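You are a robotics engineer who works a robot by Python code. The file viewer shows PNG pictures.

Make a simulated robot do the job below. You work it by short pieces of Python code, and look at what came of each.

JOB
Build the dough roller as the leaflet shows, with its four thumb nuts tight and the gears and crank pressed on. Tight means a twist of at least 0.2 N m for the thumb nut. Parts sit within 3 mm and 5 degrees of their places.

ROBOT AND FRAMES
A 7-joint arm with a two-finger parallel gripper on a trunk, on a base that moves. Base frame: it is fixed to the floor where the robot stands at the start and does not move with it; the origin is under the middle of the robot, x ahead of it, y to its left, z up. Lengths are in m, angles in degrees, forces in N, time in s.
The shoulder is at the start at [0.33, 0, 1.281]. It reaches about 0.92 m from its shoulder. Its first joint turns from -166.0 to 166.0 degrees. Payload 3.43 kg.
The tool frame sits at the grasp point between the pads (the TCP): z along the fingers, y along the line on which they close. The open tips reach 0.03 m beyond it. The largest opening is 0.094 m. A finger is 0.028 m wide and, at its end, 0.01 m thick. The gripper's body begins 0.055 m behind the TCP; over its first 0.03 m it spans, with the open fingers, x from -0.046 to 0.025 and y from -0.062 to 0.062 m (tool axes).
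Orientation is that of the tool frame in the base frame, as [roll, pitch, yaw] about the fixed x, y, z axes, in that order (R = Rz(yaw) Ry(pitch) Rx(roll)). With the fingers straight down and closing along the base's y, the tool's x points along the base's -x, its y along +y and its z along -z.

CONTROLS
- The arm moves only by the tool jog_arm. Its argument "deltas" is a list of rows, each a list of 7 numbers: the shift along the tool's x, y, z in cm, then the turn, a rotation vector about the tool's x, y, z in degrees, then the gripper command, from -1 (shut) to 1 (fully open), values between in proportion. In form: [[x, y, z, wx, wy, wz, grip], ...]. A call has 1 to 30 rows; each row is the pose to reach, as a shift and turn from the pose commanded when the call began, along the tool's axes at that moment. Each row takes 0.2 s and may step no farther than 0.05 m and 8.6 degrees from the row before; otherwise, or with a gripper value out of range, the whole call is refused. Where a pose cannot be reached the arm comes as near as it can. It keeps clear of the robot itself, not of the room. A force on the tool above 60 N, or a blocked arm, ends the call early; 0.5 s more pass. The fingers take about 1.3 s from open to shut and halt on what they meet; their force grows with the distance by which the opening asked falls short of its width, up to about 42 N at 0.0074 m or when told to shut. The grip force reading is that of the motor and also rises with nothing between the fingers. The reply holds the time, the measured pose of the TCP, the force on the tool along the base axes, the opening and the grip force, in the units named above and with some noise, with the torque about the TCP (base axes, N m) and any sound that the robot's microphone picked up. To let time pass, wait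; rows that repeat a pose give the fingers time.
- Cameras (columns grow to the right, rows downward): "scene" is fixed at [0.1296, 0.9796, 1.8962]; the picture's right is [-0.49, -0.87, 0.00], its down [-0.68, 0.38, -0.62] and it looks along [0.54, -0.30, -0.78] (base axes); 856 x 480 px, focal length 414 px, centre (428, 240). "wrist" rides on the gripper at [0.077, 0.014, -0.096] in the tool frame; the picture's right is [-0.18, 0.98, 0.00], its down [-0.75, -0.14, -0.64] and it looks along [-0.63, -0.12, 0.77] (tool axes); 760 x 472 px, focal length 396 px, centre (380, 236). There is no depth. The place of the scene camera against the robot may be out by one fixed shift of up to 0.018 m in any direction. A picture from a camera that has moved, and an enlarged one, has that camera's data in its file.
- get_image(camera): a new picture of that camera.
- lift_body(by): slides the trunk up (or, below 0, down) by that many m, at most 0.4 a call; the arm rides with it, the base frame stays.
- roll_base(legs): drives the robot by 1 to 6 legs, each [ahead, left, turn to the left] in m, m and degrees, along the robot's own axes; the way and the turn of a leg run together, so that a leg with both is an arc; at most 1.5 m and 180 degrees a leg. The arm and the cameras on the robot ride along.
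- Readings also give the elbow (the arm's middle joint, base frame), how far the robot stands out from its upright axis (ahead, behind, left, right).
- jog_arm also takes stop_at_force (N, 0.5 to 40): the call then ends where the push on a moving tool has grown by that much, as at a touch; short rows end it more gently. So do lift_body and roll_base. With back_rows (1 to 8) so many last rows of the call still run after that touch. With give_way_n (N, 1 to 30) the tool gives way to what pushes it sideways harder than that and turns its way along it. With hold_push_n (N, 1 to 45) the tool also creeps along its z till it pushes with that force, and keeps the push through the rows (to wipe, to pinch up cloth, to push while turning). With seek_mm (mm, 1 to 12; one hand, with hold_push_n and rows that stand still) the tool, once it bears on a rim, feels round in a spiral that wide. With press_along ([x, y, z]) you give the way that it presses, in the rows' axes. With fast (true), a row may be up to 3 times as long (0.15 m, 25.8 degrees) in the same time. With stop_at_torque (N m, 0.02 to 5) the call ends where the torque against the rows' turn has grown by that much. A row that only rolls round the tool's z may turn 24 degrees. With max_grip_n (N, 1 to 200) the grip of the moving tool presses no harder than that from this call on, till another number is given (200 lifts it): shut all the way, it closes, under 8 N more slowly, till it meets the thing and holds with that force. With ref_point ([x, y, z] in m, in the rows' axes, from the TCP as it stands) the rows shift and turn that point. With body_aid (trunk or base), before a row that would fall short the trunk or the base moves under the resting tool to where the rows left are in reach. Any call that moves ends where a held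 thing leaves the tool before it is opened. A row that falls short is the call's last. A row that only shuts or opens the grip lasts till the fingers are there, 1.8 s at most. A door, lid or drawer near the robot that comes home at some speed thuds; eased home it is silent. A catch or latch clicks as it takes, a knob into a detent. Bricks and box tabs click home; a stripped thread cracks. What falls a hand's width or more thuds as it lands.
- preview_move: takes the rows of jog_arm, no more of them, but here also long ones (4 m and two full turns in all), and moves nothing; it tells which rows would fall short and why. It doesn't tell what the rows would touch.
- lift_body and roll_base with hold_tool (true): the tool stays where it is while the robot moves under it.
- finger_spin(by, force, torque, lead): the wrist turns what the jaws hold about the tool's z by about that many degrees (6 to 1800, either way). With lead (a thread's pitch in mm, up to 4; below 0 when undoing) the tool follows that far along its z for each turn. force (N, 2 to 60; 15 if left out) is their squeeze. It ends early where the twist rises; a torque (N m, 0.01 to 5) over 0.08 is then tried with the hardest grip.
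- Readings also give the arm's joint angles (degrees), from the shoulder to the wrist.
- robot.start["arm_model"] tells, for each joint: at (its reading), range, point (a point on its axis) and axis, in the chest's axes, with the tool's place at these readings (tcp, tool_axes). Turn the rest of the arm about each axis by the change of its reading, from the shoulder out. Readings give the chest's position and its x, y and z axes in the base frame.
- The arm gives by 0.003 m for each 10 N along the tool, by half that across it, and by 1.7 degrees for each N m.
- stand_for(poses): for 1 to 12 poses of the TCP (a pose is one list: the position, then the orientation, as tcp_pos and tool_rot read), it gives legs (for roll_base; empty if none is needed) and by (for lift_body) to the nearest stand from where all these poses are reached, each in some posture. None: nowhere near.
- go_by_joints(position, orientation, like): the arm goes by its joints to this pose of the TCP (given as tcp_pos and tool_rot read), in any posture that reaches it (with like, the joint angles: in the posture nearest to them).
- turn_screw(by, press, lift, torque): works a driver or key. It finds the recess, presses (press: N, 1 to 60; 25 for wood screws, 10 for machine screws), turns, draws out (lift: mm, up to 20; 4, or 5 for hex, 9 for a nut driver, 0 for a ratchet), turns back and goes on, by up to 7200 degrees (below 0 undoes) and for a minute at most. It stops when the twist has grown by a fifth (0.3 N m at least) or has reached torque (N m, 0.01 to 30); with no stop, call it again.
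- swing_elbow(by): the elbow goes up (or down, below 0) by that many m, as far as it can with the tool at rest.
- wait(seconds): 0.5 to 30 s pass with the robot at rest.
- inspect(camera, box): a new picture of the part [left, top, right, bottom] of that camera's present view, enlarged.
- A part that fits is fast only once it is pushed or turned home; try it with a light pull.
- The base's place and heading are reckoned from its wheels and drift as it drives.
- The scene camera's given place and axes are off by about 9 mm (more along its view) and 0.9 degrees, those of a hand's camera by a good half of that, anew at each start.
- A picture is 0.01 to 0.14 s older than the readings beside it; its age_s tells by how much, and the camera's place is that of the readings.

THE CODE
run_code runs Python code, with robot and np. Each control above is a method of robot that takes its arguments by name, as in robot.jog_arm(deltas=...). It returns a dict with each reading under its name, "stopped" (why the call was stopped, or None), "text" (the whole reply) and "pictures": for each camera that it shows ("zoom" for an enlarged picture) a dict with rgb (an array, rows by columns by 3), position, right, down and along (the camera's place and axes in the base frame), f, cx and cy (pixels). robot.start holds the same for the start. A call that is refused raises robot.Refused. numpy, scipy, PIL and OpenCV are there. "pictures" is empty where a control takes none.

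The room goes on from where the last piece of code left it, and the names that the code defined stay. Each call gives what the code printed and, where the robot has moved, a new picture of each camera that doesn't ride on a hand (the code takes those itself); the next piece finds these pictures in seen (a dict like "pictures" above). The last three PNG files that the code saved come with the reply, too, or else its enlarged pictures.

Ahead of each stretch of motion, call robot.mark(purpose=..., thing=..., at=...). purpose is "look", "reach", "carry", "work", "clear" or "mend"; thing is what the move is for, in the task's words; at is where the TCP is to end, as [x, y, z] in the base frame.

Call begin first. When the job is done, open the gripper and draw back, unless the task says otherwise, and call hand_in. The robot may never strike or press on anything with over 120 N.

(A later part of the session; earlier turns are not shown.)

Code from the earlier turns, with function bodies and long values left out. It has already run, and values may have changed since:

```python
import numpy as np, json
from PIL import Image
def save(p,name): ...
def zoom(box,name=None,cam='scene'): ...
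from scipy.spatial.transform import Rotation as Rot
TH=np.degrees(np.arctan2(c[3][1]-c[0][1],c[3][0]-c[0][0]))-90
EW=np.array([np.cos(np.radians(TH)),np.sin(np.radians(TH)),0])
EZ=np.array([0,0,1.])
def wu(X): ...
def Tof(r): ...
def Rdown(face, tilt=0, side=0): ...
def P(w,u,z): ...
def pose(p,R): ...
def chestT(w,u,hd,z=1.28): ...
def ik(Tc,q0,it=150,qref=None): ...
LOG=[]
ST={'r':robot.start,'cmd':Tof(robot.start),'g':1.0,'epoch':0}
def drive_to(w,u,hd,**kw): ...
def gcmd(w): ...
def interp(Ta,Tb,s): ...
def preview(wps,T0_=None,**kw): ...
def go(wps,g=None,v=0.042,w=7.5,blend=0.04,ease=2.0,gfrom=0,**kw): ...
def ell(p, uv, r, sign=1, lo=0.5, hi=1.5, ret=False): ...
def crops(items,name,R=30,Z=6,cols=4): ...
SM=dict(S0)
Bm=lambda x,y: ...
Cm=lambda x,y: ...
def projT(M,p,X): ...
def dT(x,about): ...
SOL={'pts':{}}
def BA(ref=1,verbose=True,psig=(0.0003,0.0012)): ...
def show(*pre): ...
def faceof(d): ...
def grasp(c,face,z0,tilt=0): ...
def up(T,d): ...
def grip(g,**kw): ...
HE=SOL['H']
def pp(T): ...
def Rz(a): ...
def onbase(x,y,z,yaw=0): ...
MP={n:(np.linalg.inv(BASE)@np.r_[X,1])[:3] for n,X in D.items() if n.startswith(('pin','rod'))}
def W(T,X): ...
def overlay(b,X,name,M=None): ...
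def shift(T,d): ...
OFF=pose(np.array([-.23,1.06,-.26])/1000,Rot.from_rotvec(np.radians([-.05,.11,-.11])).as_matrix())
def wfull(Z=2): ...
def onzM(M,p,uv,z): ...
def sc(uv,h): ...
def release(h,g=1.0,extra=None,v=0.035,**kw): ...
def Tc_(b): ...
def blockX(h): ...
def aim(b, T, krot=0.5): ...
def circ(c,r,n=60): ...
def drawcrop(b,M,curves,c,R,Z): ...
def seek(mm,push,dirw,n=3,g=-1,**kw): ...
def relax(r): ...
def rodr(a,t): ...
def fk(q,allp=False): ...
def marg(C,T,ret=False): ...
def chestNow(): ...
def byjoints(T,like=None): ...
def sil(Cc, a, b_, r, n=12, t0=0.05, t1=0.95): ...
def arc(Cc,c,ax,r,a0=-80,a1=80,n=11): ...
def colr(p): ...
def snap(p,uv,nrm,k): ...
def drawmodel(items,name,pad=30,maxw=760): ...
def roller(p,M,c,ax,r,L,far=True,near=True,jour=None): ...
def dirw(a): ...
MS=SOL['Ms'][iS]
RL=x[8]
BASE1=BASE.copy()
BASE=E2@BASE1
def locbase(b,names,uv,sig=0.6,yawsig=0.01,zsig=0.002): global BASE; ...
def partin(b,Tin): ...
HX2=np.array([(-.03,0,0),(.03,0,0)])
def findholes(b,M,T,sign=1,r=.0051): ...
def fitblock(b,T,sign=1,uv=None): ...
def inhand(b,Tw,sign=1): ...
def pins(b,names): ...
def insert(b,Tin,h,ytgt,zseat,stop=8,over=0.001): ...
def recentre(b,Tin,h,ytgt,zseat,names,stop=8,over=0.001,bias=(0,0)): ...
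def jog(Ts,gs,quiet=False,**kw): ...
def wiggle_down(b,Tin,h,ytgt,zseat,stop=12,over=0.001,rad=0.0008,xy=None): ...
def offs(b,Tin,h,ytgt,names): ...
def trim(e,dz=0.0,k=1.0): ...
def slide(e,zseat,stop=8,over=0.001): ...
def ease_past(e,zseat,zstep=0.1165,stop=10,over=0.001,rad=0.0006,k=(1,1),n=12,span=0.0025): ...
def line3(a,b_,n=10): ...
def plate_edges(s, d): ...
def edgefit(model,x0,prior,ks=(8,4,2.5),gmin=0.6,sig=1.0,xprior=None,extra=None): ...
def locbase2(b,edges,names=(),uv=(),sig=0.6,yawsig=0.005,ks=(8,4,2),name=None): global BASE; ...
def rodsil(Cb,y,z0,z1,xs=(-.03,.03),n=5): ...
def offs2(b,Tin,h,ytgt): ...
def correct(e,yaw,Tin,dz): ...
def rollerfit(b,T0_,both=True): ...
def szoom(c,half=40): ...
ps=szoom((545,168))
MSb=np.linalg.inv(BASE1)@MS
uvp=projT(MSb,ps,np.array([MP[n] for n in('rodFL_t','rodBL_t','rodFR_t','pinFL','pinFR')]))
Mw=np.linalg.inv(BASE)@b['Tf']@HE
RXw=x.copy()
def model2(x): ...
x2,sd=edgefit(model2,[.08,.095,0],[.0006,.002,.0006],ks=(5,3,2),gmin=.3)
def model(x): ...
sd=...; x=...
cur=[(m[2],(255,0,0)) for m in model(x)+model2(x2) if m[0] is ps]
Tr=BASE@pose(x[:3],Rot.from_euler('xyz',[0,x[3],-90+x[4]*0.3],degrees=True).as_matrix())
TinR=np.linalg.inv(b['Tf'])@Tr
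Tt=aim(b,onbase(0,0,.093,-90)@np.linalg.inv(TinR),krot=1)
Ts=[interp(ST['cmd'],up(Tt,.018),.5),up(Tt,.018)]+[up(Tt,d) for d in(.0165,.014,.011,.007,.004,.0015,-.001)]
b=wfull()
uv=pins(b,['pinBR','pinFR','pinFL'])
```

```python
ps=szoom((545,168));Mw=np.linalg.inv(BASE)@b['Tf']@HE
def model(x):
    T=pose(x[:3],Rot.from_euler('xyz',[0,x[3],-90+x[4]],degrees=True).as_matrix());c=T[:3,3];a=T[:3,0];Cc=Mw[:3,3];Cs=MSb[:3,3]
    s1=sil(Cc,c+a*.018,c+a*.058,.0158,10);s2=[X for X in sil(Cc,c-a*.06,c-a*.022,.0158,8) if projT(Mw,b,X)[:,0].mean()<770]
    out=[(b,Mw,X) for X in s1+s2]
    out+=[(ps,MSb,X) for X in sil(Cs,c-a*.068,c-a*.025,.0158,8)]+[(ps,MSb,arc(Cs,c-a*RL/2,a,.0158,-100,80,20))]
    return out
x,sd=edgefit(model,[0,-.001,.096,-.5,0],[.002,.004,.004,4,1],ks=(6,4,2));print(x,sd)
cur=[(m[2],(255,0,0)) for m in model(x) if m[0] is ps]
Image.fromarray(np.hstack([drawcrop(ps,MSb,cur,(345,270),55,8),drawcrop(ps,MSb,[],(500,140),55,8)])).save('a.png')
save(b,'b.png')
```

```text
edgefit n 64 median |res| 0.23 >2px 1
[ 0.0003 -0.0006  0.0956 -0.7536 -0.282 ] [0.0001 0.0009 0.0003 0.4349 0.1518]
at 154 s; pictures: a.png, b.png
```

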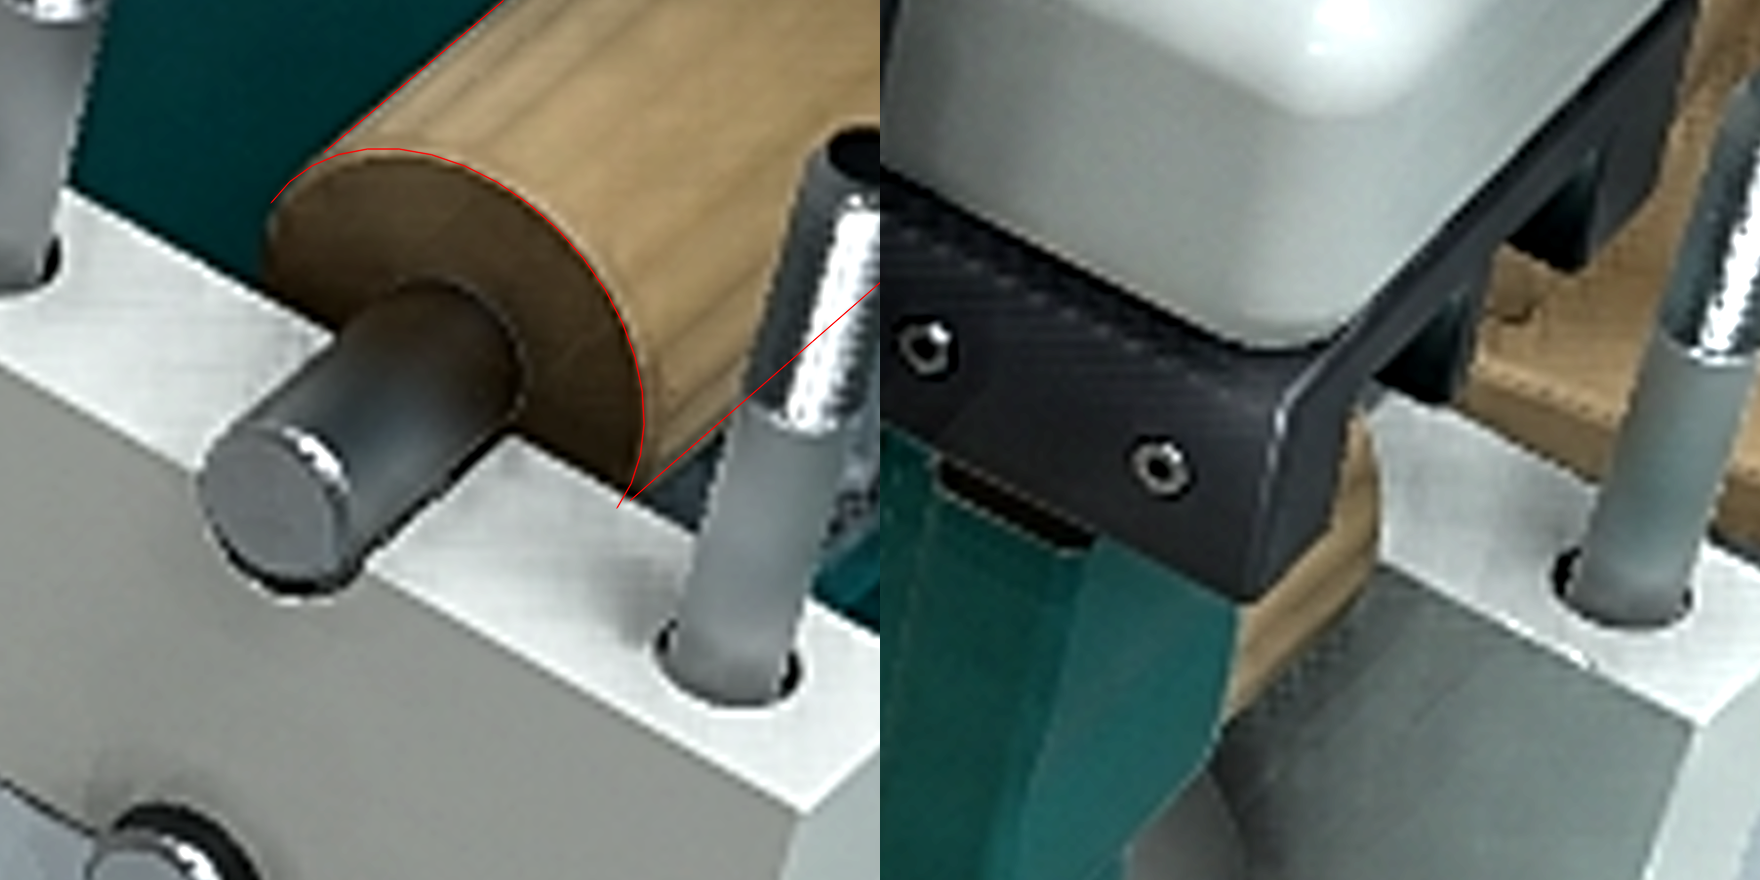

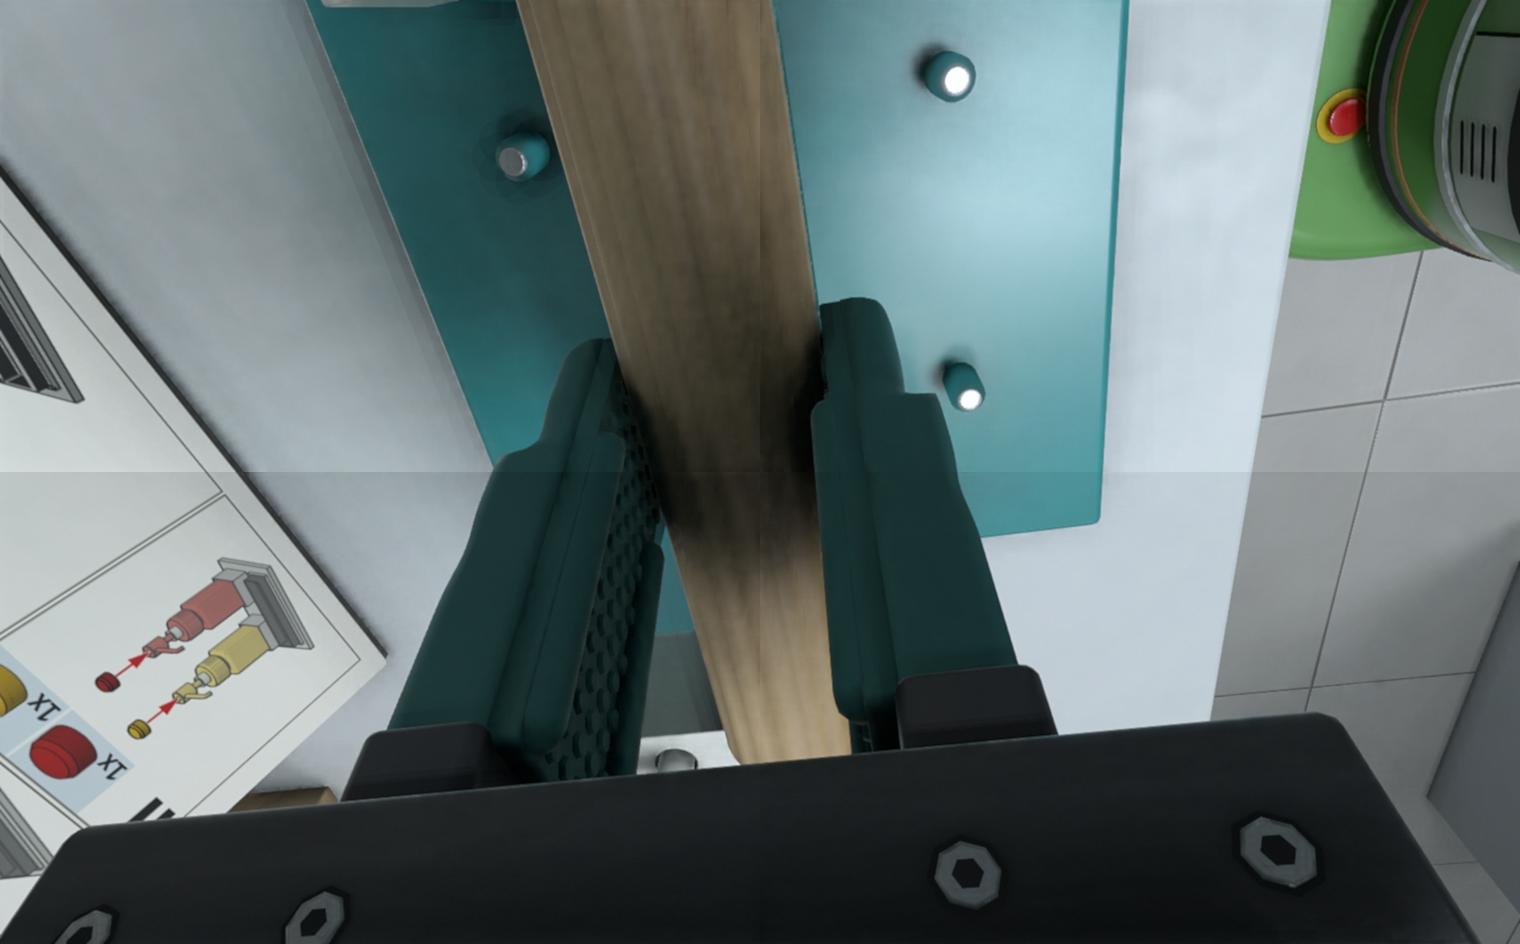

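```python
robot.mark(purpose='clear',thing='wooden roller',at=up(ST['cmd'],0.08)[:3,3].tolist())
release(0.08,g=gcmd(0.07))
b=wfull();overlay(b,W(BASE,list(MP.values())),'b.png',Tc_(b)@HE)
b45=LOG[45];M=Tc_(b45)@HE
CA=[onzM(M,b45,ell(b45,q,14),.879) for q in[(860,680),(1047,631)]];print(np.linalg.norm(CA[0]-CA[1]))
BW=pose((CA[0]+CA[1])/2,Rz(TH+faceof(CA[1]-CA[0])));print(wu(BW[:3,3]),faceof(BW[:3,0]))
lc=onzM(M,b45,(760,722),.861);print('leaflet corner',wu(lc),(np.linalg.inv(BW)@np.r_[lc,1])[:3].round(3))
Tg=grasp(BW[:3,3],faceof(BW[:3,0])-90,0.020,-15)
robot.mark(purpose='reach',thing='black cap',at=Tg[:3,3].tolist())
go([pose(P(.99,-.45,1.05),Rdown(112,-15)),up(Tg,0.055)],g=1.0,blend=0.06)
b=wfull();overlay(b,W(BW,HX2),'a.png',Tc_(b)@HE)
```

```text
t=156.7 wu=[ 0.8757 -0.1767  1.0718] rot=[179.5, -8.5, -72.5] F=[0.1, 0.3, 0.6] M=[0.02, 0.0, 0.0] w=0.0701 gf=0.0
  q=[3.2, 93.9, -100.8, 132.8, 87.0, -87.8, 7.8] elbow=[ 0.82 -0.48  1.34] chestz=1.3238 
  off target mm [ 0.4  0.7 -1. ] deg [-0.08  0.46 -0.03]
pic 57 pic-cmd mm [1.9 0.8 0.6]
0.06041922430312557
[ 1.0629 -0.512   0.879 ] -149.82915793097828
leaflet corner [ 1.1156 -0.4563  0.861 ] [-0.074 -0.022 -0.018]
t=159.8 wu=[ 1.0591 -0.5076  0.9532] rot=[179.9, -15.0, -42.1] F=[-0.3, 0.2, -0.4] M=[0.02, 0.0, -0.02] w=0.0942 gf=0.1
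  q=[22.3, 87.6, -116.9, 92.4, 69.9, -66.8, -73.6] elbow=[ 0.74 -0.58  1.28] chestz=1.3192 
  off target mm [-2.3 -0.4  0.1] deg [-0.2   0.03  0.17]
pic 58 pic-cmd mm [-0.7 -1.9  0.3]
at 160 s; pictures: scene, b.png, a.png
```

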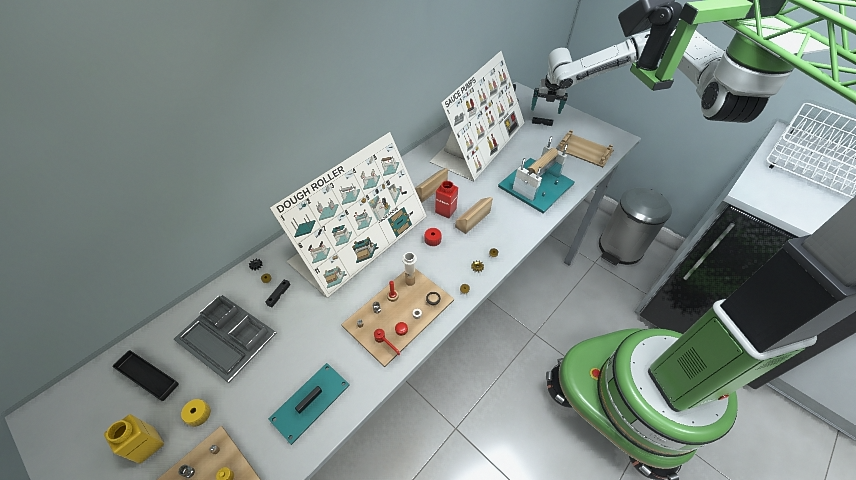

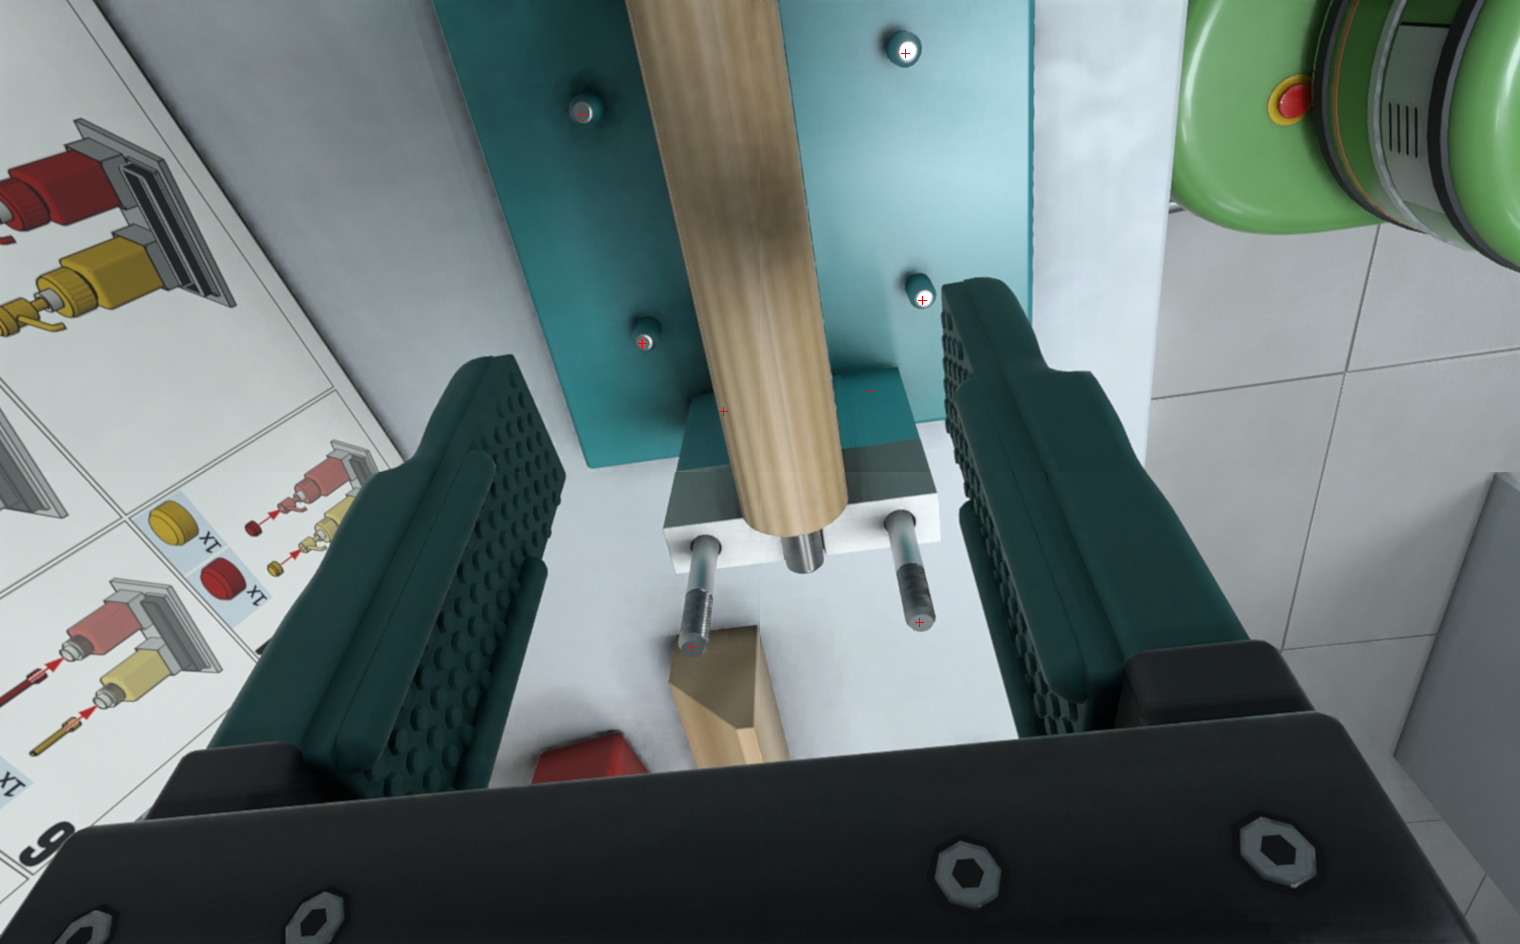

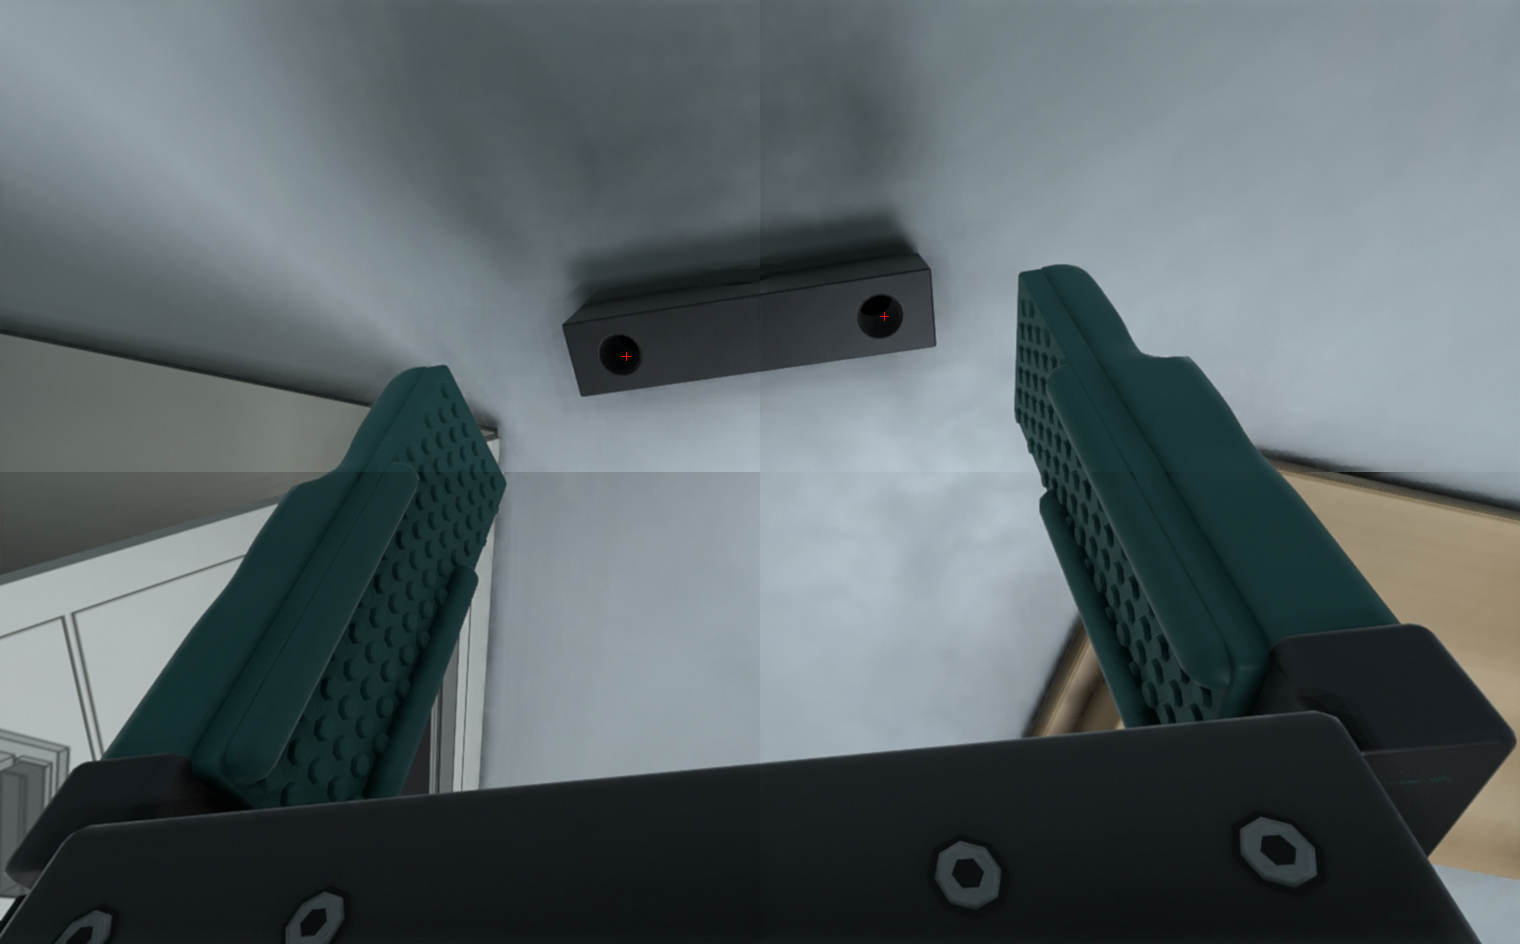

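```python
def blockmodel(b,M,T,rh=.0049,ends=True):
    L=[circ([sx,0,0],rh,20) for sx in(-.03,.03)]+[line3([-.036,-.0089,0],[.036,-.0089,0],12)]
    if ends: L+=[line3([sx,-.007,0],[sx,.007,0],5) for sx in(-.0418,.0418)]
    return [(b,M,W(T,X)) for X in L]
def capfit(b,T,ends=True,ks=(7,4,2),name=None):
    M=Tc_(b)@HE
    def Tf(x): return dT(np.r_[x[:3],0,0,x[3]],T[:3,3])@T
    x,sd=edgefit(lambda x:blockmodel(b,M,Tf(x),x[4],ends),[0,0,0,0,.0049],[.003,.003,.002,.03,.0004],ks=ks,gmin=.25)
    Tn=Tf(x);print('cap',wu(Tn[:3,3]),round(faceof(Tn[:3,0]),2),'moved',(wu(x[:3])*1000).round(1),'hole r',(x[4]*1000).round(2))
    if name: drawmodel(blockmodel(b,M,Tn,x[4],ends),name,maxw=700)
    return Tn
BW=capfit(b,BW)
Tg=grasp(BW[:3,3],faceof(BW[:3,0])-90,0.020,-15)
go(Tg,v=0.02)
b=wfull();BW2=capfit(b,BW,ks=(10,6,3,2))
assert np.linalg.norm(BW2[:3,3]-BW[:3,3])<0.003
grip(-1)
b=wfull();BW3=capfit(b,BW2,ends=False,ks=(10,6,3,2),name='b.png');Tin=np.linalg.inv(Tc_(b))@BW3;print(pp(Tin));bref=b
HC=0.020
Tt=onbase(0,.08,.1375+HC+.005,180)@np.linalg.inv(Tin);print(wu(Tt[:3,3]),faceof(-Tt[:3,0]))
robot.mark(purpose='carry',thing='black cap',at=up(Tt,-.049)[:3,3].tolist())
T0c=ST['cmd']
go([shift(T0c,0.09*EZ-0.015*EW),pose(P(.92,-.33,1.08),Rdown(97,-15)),up(Tt,0.016),Tt],v=0.04,blend=[0.04,0.08,0.012])
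b=wfull();overlay(b,W(BASE,list(MP.values())),'a.png',Tc_(b)@HE)
```

```text
edgefit n 62 median |res| 0.25 >2px 0
cap [ 1.0642 -0.5121  0.8803] -150.32 moved [ 1.3 -0.1  1.3] hole r 4.9
t=161.1 wu=[ 1.0623 -0.5069  0.8992] rot=[180.0, -14.9, -42.7] F=[0.1, -0.1, 0.1] M=[-0.01, 0.01, 0.02] w=0.0942 gf=0.1
  q=[20.2, 81.8, -119.1, 86.4, 66.2, -64.0, -73.7] elbow=[ 0.75 -0.56  1.25] chestz=1.3192 
  off target mm [-0.4  0.5 -0.2] deg [-0.06  0.04  0.08]
pic 59 pic-cmd mm [-0.1 -1.   0.8]
edgefit n 60 median |res| 0.41 >2px 0
cap [ 1.0634 -0.5127  0.8791] -150.2 moved [-0.7 -0.5 -1.2] hole r 4.98
t=162.4 wu=[ 1.0623 -0.5068  0.8991] rot=[180.0, -14.9, -42.7] F=[0.6, -0.5, 1.0] M=[0.0, 0.0, 0.02] w=0.083 gf=41.9
  q=[20.2, 81.7, -119.1, 86.3, 66.1, -64.0, -73.8] elbow=[ 0.75 -0.56  1.25] chestz=1.3192 ['mean force: [0.02, -0.19, 0.08]']
  off target mm [-0.3  0.6 -0.3] deg [-0.06  0.04  0.08]
pic 60 pic-cmd mm [-0.1 -0.8  0.8]
edgefit n 51 median |res| 0.55 >2px 0
cap [ 1.0641 -0.5123  0.8804] -150.22 moved [0.7 0.4 1.4] hole r 4.96
(array([ 0.17,  0.07, 19.91]), array([165.08,  -0.23,  90.09]))
[ 0.8746 -0.0915  1.0591] 89.8040309270611
t=166.4 wu=[ 0.8749 -0.0913  1.0599] rot=[179.7, -14.7, -72.5] F=[0.6, -0.2, 0.5] M=[0.01, -0.02, 0.0] w=0.083 gf=42.2
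  q=[-13.9, 93.2, -101.0, 122.6, 90.8, -93.1, 14.4] elbow=[ 0.86 -0.38  1.33] chestz=1.3151 
  off target mm [-0.7  0.5  1. ] deg [0.07 0.15 0.15]
pic 61 pic-cmd mm [1.2 0.1 3. ]
at 166 s; pictures: scene, b.png, a.png
```

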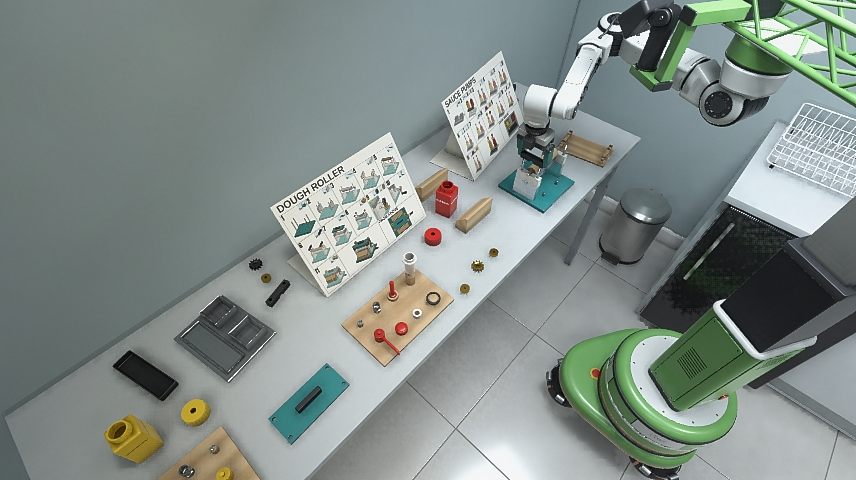

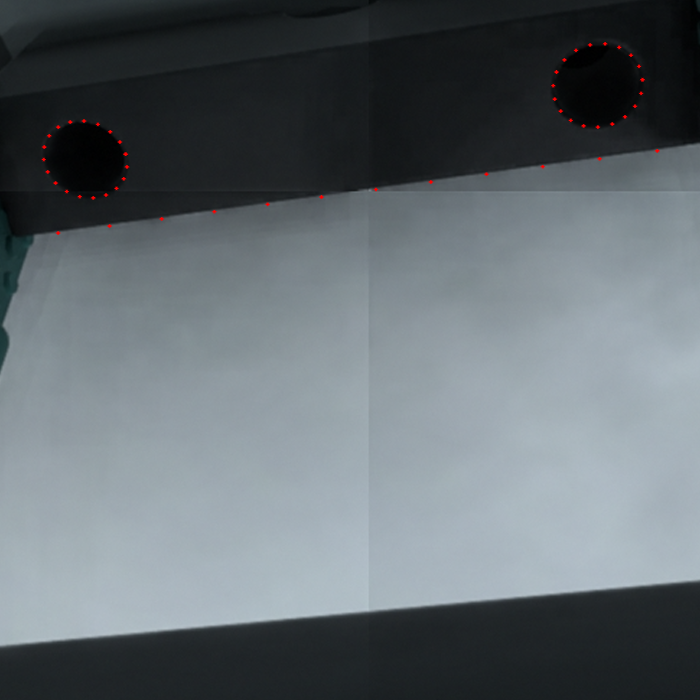

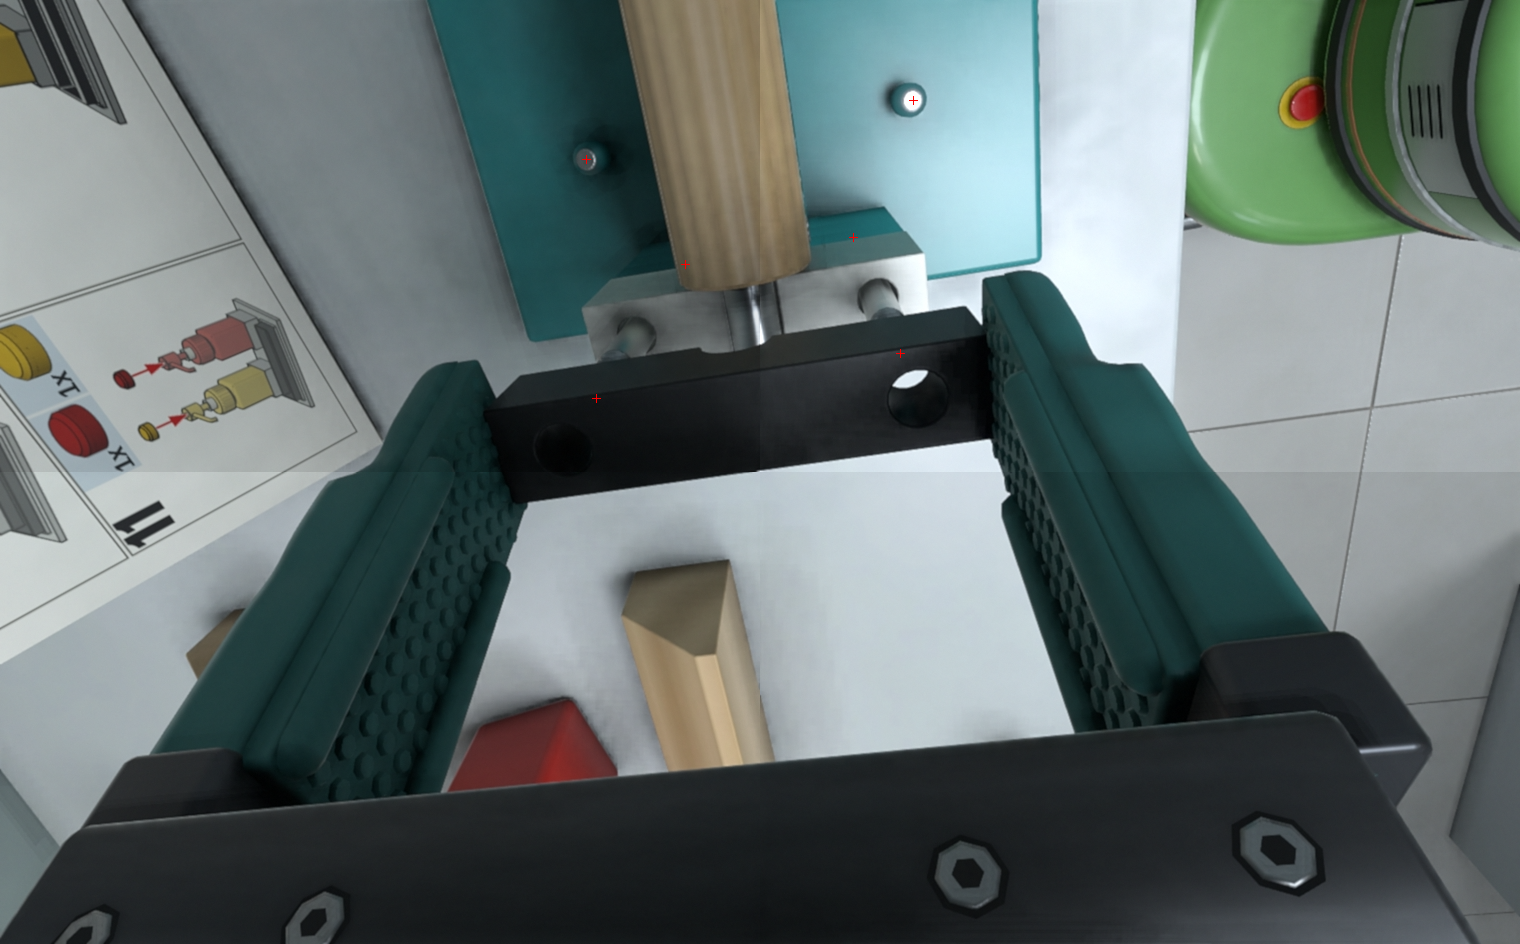

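```python
def model(x): return [(b,HE,W(Tin,line3([s*.012,.009,-x[0]],[s*.038,.009,-x[0]],8))) for s in(1,-1)]
x,sd=edgefit(model,[.02],[.003],ks=(6,3));print('cap height',x);HC=float(np.clip(x[0],.017,.022))
def put_on(b,Tin,h,ytgt,zseat,names):
    locbase(b,names,pins(b,names),yawsig=.002);e,yaw=offs2(b,Tin,h,ytgt)
    T2=correct(e,yaw*(abs(yaw)>.2),Tin,-0.0015)
    r=go([T2,up(T2,-(e[2]-0.0015-0.1205))],v=0.005,w=2,ease=1,blend=0.001,stop_at_force=8)
    b=wfull();locbase(b,names,pins(b,names),yawsig=.002);e,yaw=offs2(b,Tin,h,ytgt)
    if r['stopped']: return r,b
    r=ease_past(e,zseat,zstep=0.1178,k=(1,1));b=wfull();print(pp(np.linalg.inv(BASE)@Tc_(b)@Tin));return r,b
r,b=put_on(b,Tin,HC,.08,.0932,['pinBL','pinFL'])
overlay(b,W(BASE,list(MP.values())),'a.png',Tc_(b)@HE)
```

```text
edgefit n 16 median |res| 0.14 >2px 0
cap height [0.0188]
res [-0.1  0.   0.1 -0.   0.   0.  -0.3 -0.  -0.  -0. ] base moved mm [ 0.21  0.05 -0.56] yaw -0.0 -> [ 0.8742 -0.1767  0.8768] -0.29
bottom [[ 29.72  80.2  144.16]
 [-30.28  79.97 144.29]] [  -0.2    -0.13 -179.78]
t=168.0 wu=[ 0.8775 -0.0919  1.0366] rot=[179.7, -14.6, -72.9] F=[-0.1, -0.5, 0.5] M=[0.02, 0.04, -0.01] w=0.083 gf=42.2
  q=[-14.4, 90.3, -104.7, 121.3, 86.6, -91.4, 14.8] elbow=[ 0.86 -0.37  1.32] chestz=1.3232 
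  off target mm [ 1.6 -0.   1.4] deg [ 0.17  0.18 -0.03]
pic 62 pic-cmd mm [ 2.  -0.4 -0.1]
res [ 0.1  0.  -0.1 -0.1 -0.1 -0.   0.5 -0.1  0.   0. ] base moved mm [-0.72 -0.08  0.93] yaw -0.01 -> [ 0.8735 -0.1768  0.8778] -0.3
bottom [[ 30.68  79.9  119.51]
 [-29.32  80.25 119.63]] [ -0.19  -0.12 179.67]
t=172.1 wu=[ 0.8757 -0.0922  1.0105] rot=[179.8, -15.0, -72.9] F=[-1.0, -0.3, 7.9] M=[-0.05, -0.08, -0.1] w=0.083 gf=42.0
  q=[-15.0, 87.9, -107.4, 120.2, 83.3, -90.5, 15.0] elbow=[ 0.86 -0.37  1.3 ] chestz=1.3233 
  off target mm [ 0.5 -0.2  2.7] deg [-0.19 -0.03 -0.01]
pic 63 pic-cmd mm [ 1.8 -1.   4.2]
(array([  0.1 ,  79.83, 111.05]), array([  0.13,   0.05, 179.69]))
at 172 s; pictures: scene, a.png
```

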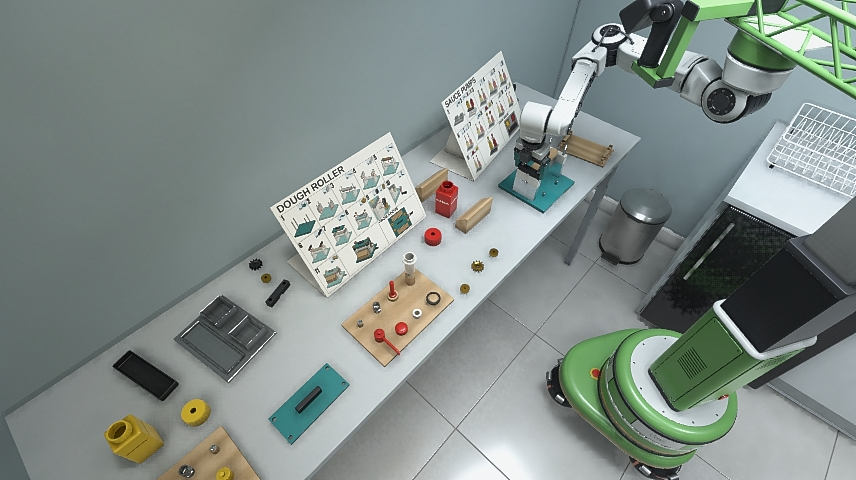

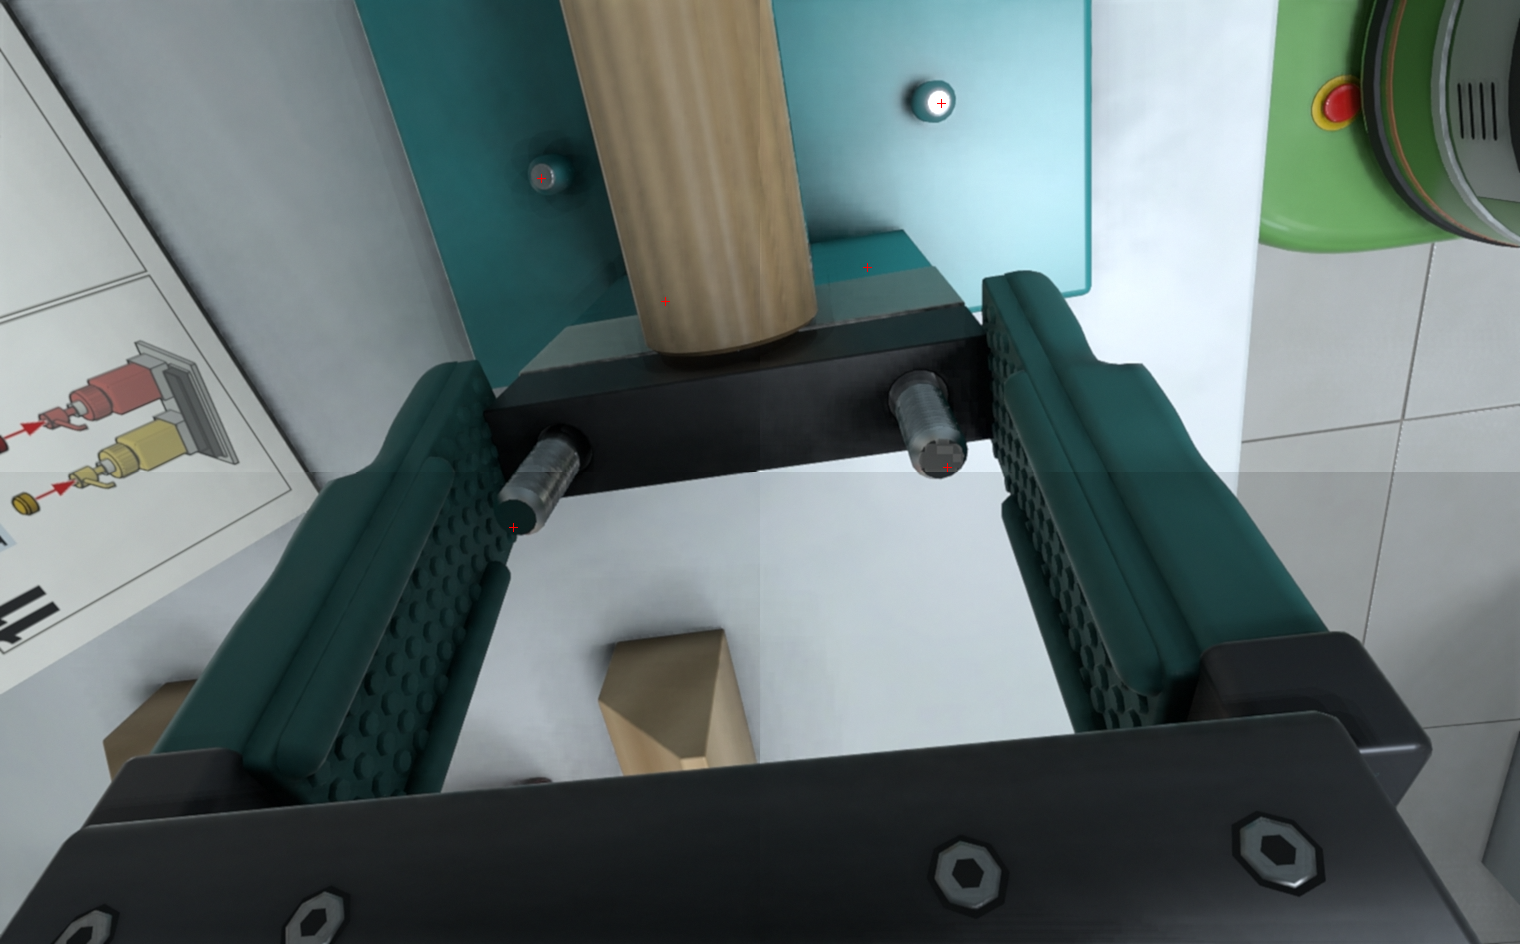

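```python
robot.mark(purpose='clear',thing='black cap',at=up(ST['cmd'],0.085)[:3,3].tolist())
release(0.085)
x=BA(psig=(0.0007,0.0012));HEn=SOL['H'];print('HE change',pp(np.linalg.inv(HE)@HEn))
show('cB','nC','gB')
print('nutD',[wu(onzM(SOL['Ms'][1],LOG[1],(1262,441),z)) for z in(.874,.876)])
print('wall line',[wu(onzM(SOL['Ms'][1],LOG[1],q,.86)).round(3) for q in[(900,522),(1380,463)]])
print('foot',[wu(onzM(SOL['Ms'][1],LOG[1],q,.862)).round(3) for q in[(1180,385),(1355,358),(1325,345)]])
PLh=[ell(SM,Cm(*q),r_) for q,r_ in[((1570,423),11),((1648,497),11),((1316,668),12),((1394,755),12)]]
for h in(.004,.006): 
    X=[sc(q,h) for q in PLh];print(h,wu(np.mean(X,0)),faceof(X[2]-X[0]),np.linalg.norm(X[2]-X[0]),np.linalg.norm(X[1]-X[0]))
for n,q,h in[('nA',Bm(1644,250),.016),('nB',Bm(1470,466),.016),('nC',Bm(275,403),.016),('brass',Bm(1546,331),.01),('black',Bm(211,321),.01)]: print(n,wu(sc(q,h)))
tl={'capB':grasp(P(1.166,.70,.88),17.4,.02,-15),'capB0':grasp(P(1.166,.70,.88),17.4,.02,0),'R-':grasp(P(.874,-.26,1.04),-90,.02,-15),
'pl+':pose(P(.85,.83,.9),Rdown(92)),'pl-':pose(P(.85,.83,.9),Rdown(-88)),'mid+':pose(P(.875,-.18,1.07),Rdown(90)),'mid-':pose(P(.875,-.18,1.07),Rdown(-90)),
'nC':pose(P(1.228,.697,.895),Rdown(10)),'blk':pose(P(1.294,.69,.893),Rdown(10)),'nutFR':pose(P(.845,-.26,1.04),Rdown(-20)),'nutBL':pose(P(.905,-.1,1.04),Rdown(-20))}
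print(' '*16,' '.join(f'{k:>5s}' for k in tl))
for st in[(.76,.33,1.3),(.78,.36,1.3),(.76,.36,1.25),(.8,.33,1.3),(.78,.30,1.25)]:
    C=chestT(st[0],st[1],0,st[2]);print(f'{str(st):18s}',' '.join(f'{marg(C,T):5d}' for T in tl.values()))
```

```text
t=175.4 wu=[ 0.8753 -0.0909  1.0922] rot=[179.8, -15.0, -72.9] F=[0.8, 0.8, 0.6] M=[0.0, -0.03, -0.01] w=0.0937 gf=0.0
  q=[-13.7, 94.4, -98.1, 122.9, 93.3, -95.3, 14.9] elbow=[ 0.86 -0.38  1.35] chestz=1.3235 
  off target mm [ 0.1  1.1 -0.6] deg [-0.19 -0.03 -0.01]
cost 51.60113953188401 n 218
HE [-0.0007  0.0042  0.0105  0.0022  0.0021 -0.0072] +- [0.0006 0.0002 0.0009 0.0009 0.0009 0.0011] [0.0139 0.0481]
scene [ 0.0194 -0.0022 -0.0211 -0.0173 -0.0077 -0.0152] +- [0.0016 0.002  0.002  0.0013 0.0013 0.0013]
epochs {0: array([ 0.0029, -0.0058, -0.0044])}
HE change (array([-0.01,  0.1 ,  0.19]), array([0.04, 0.02, 0.09]))
cB1          [1.173  0.6727 0.8791] [1.5 0.5 2.1]
cB2          [1.1555 0.7301 0.8787] [0.9 0.6 1.5]
gB1          [1.0977 0.6752 0.9195] [0.9 0.5 1.6]
gB2          [1.0835 0.7333 0.9188] [0.7 0.5 1.3]
nC           [1.2319 0.6953 0.8744] [2.  0.6 2.6]
nutD [array([1.2959, 0.2554, 0.874 ]), array([1.2941, 0.2542, 0.876 ])]
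wall line [array([1.338, 0.029, 0.86 ]), array([1.342, 0.345, 0.86 ])]
foot [array([1.252, 0.205, 0.862]), array([1.251, 0.304, 0.862]), array([1.238, 0.284, 0.862])]
0.004 [0.8599 0.8253 0.8637] 92.11555920230491 0.1606586219132007 0.06030037851714332
0.006 [0.859  0.8255 0.8657] 92.11555920230494 0.16034094188792977 0.06018114292590608
nA [0.8024 0.1707 0.8757]
nB [0.7854 0.3319 0.8757]
nC [1.2308 0.6952 0.8757]
brass [0.8099 0.241  0.8697]
black [1.3007 0.6875 0.8697]
                  capB capB0    R-   pl+   pl-  mid+  mid-    nC   blk nutFR nutBL
(0.76, 0.33, 1.3)     30    37    19    36    31    28    28    38    37    31    23
(0.78, 0.36, 1.3)     30    36    17    35    29    28    27    37    39    30    27
(0.76, 0.36, 1.25)    27    33    14    32    28    23    23    34    35    25    26
(0.8, 0.33, 1.3)      31    36    19    36    30    28    28    37    39    31    20
(0.78, 0.3, 1.25)     27    34    18    34    30    24    24    34    35    26    15
at 175 s; pictures: scene
```

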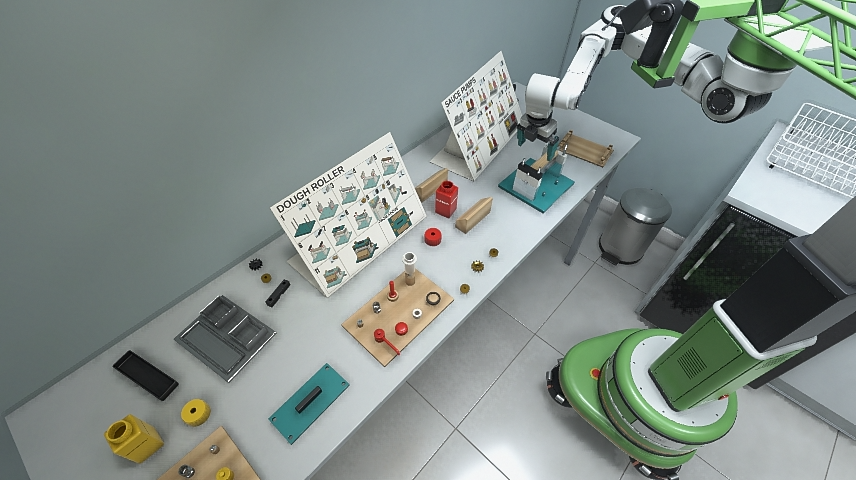

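```python
def handpath(w,u,hd):
    x,y,h=ST['r']['robot x, y, heading'];A0=pose([x,y,0],Rz(h));A1=pose(P(w,u,0),Rz(TH+hd))
    from scipy.linalg import logm,expm
    Lg=logm(np.linalg.inv(A0)@A1).real
    for s in np.linspace(0,1,6):
        Ts=A0@expm(Lg*s)@np.linalg.inv(A0);print(wu(W(Ts,ST['cmd'][:3,3])).round(2),'elbow',wu(W(Ts,ST['r']['elbow'])).round(2),'base',wu(W(Ts,[x,y,0]))[:2].round(2))
handpath(0.44,0.35,0)
robot.mark(purpose='reach',thing='second black cap',at=P(1.168,.703,.90).tolist())
drive_to(0.44,0.35,0);ST['cmd']=Tof(ST['r'])@OFF
cW=(SOL['pts']['cB1']+SOL['pts']['cB2'])/2;cW[2]=.8795
BW=pose(cW,Rz(TH+107.2));Tg=grasp(cW,17.2,0.020,-15)
Tp=up(Tg,0.075)
Cn=chestNow();q,e,Pj=ik(np.linalg.inv(Cn)@Tg,ST['r']['joint angles'],60);print(q.round(0),[wu(W(Cn,p_)).round(3) for p_ in Pj[3:]])
preview([pose(P(1.13,.715,1.03),Rdown(30,-15)),Tp,Tg])
```

```text
[ 0.87 -0.09  1.09] elbow [ 0.86 -0.38  1.35] base [ 0.21 -0.12]
[0.93 0.06 1.09] elbow [ 0.95 -0.22  1.35] base [ 0.28 -0.04]
[0.97 0.22 1.09] elbow [ 1.02 -0.06  1.35] base [0.33 0.05]
[1.   0.39 1.09] elbow [1.07 0.11 1.35] base [0.38 0.15]
[1.   0.56 1.09] elbow [1.11 0.29 1.35] base [0.42 0.25]
[0.99 0.72 1.09] elbow [1.12 0.47 1.35] base [0.44 0.35]
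t=179.0 wu=[0.9923 0.7215 1.0928] rot=[180.0, -14.8, -41.8] F=[-0.1, -0.6, 0.9] M=[0.01, -0.01, -0.02] w=0.0937 gf=0.1
  q=[-13.7, 94.4, -98.0, 122.9, 93.3, -95.3, 14.8] elbow=[1.12 0.47 1.35] chestz=1.325 
stand [0.4394 0.3569 0.    ] -1.0307153326995788 [0.757, 0.45, 0.478, 0.318]
[  -5.   73. -104.   82.   90.  -79.   70.] [array([1.122, 0.409, 1.211]), array([1.158, 0.507, 1.173]), array([1.22 , 0.719, 1.097]), array([1.203, 0.713, 1.029])]
18 every row is in reach
at 179 s; pictures: scene
```

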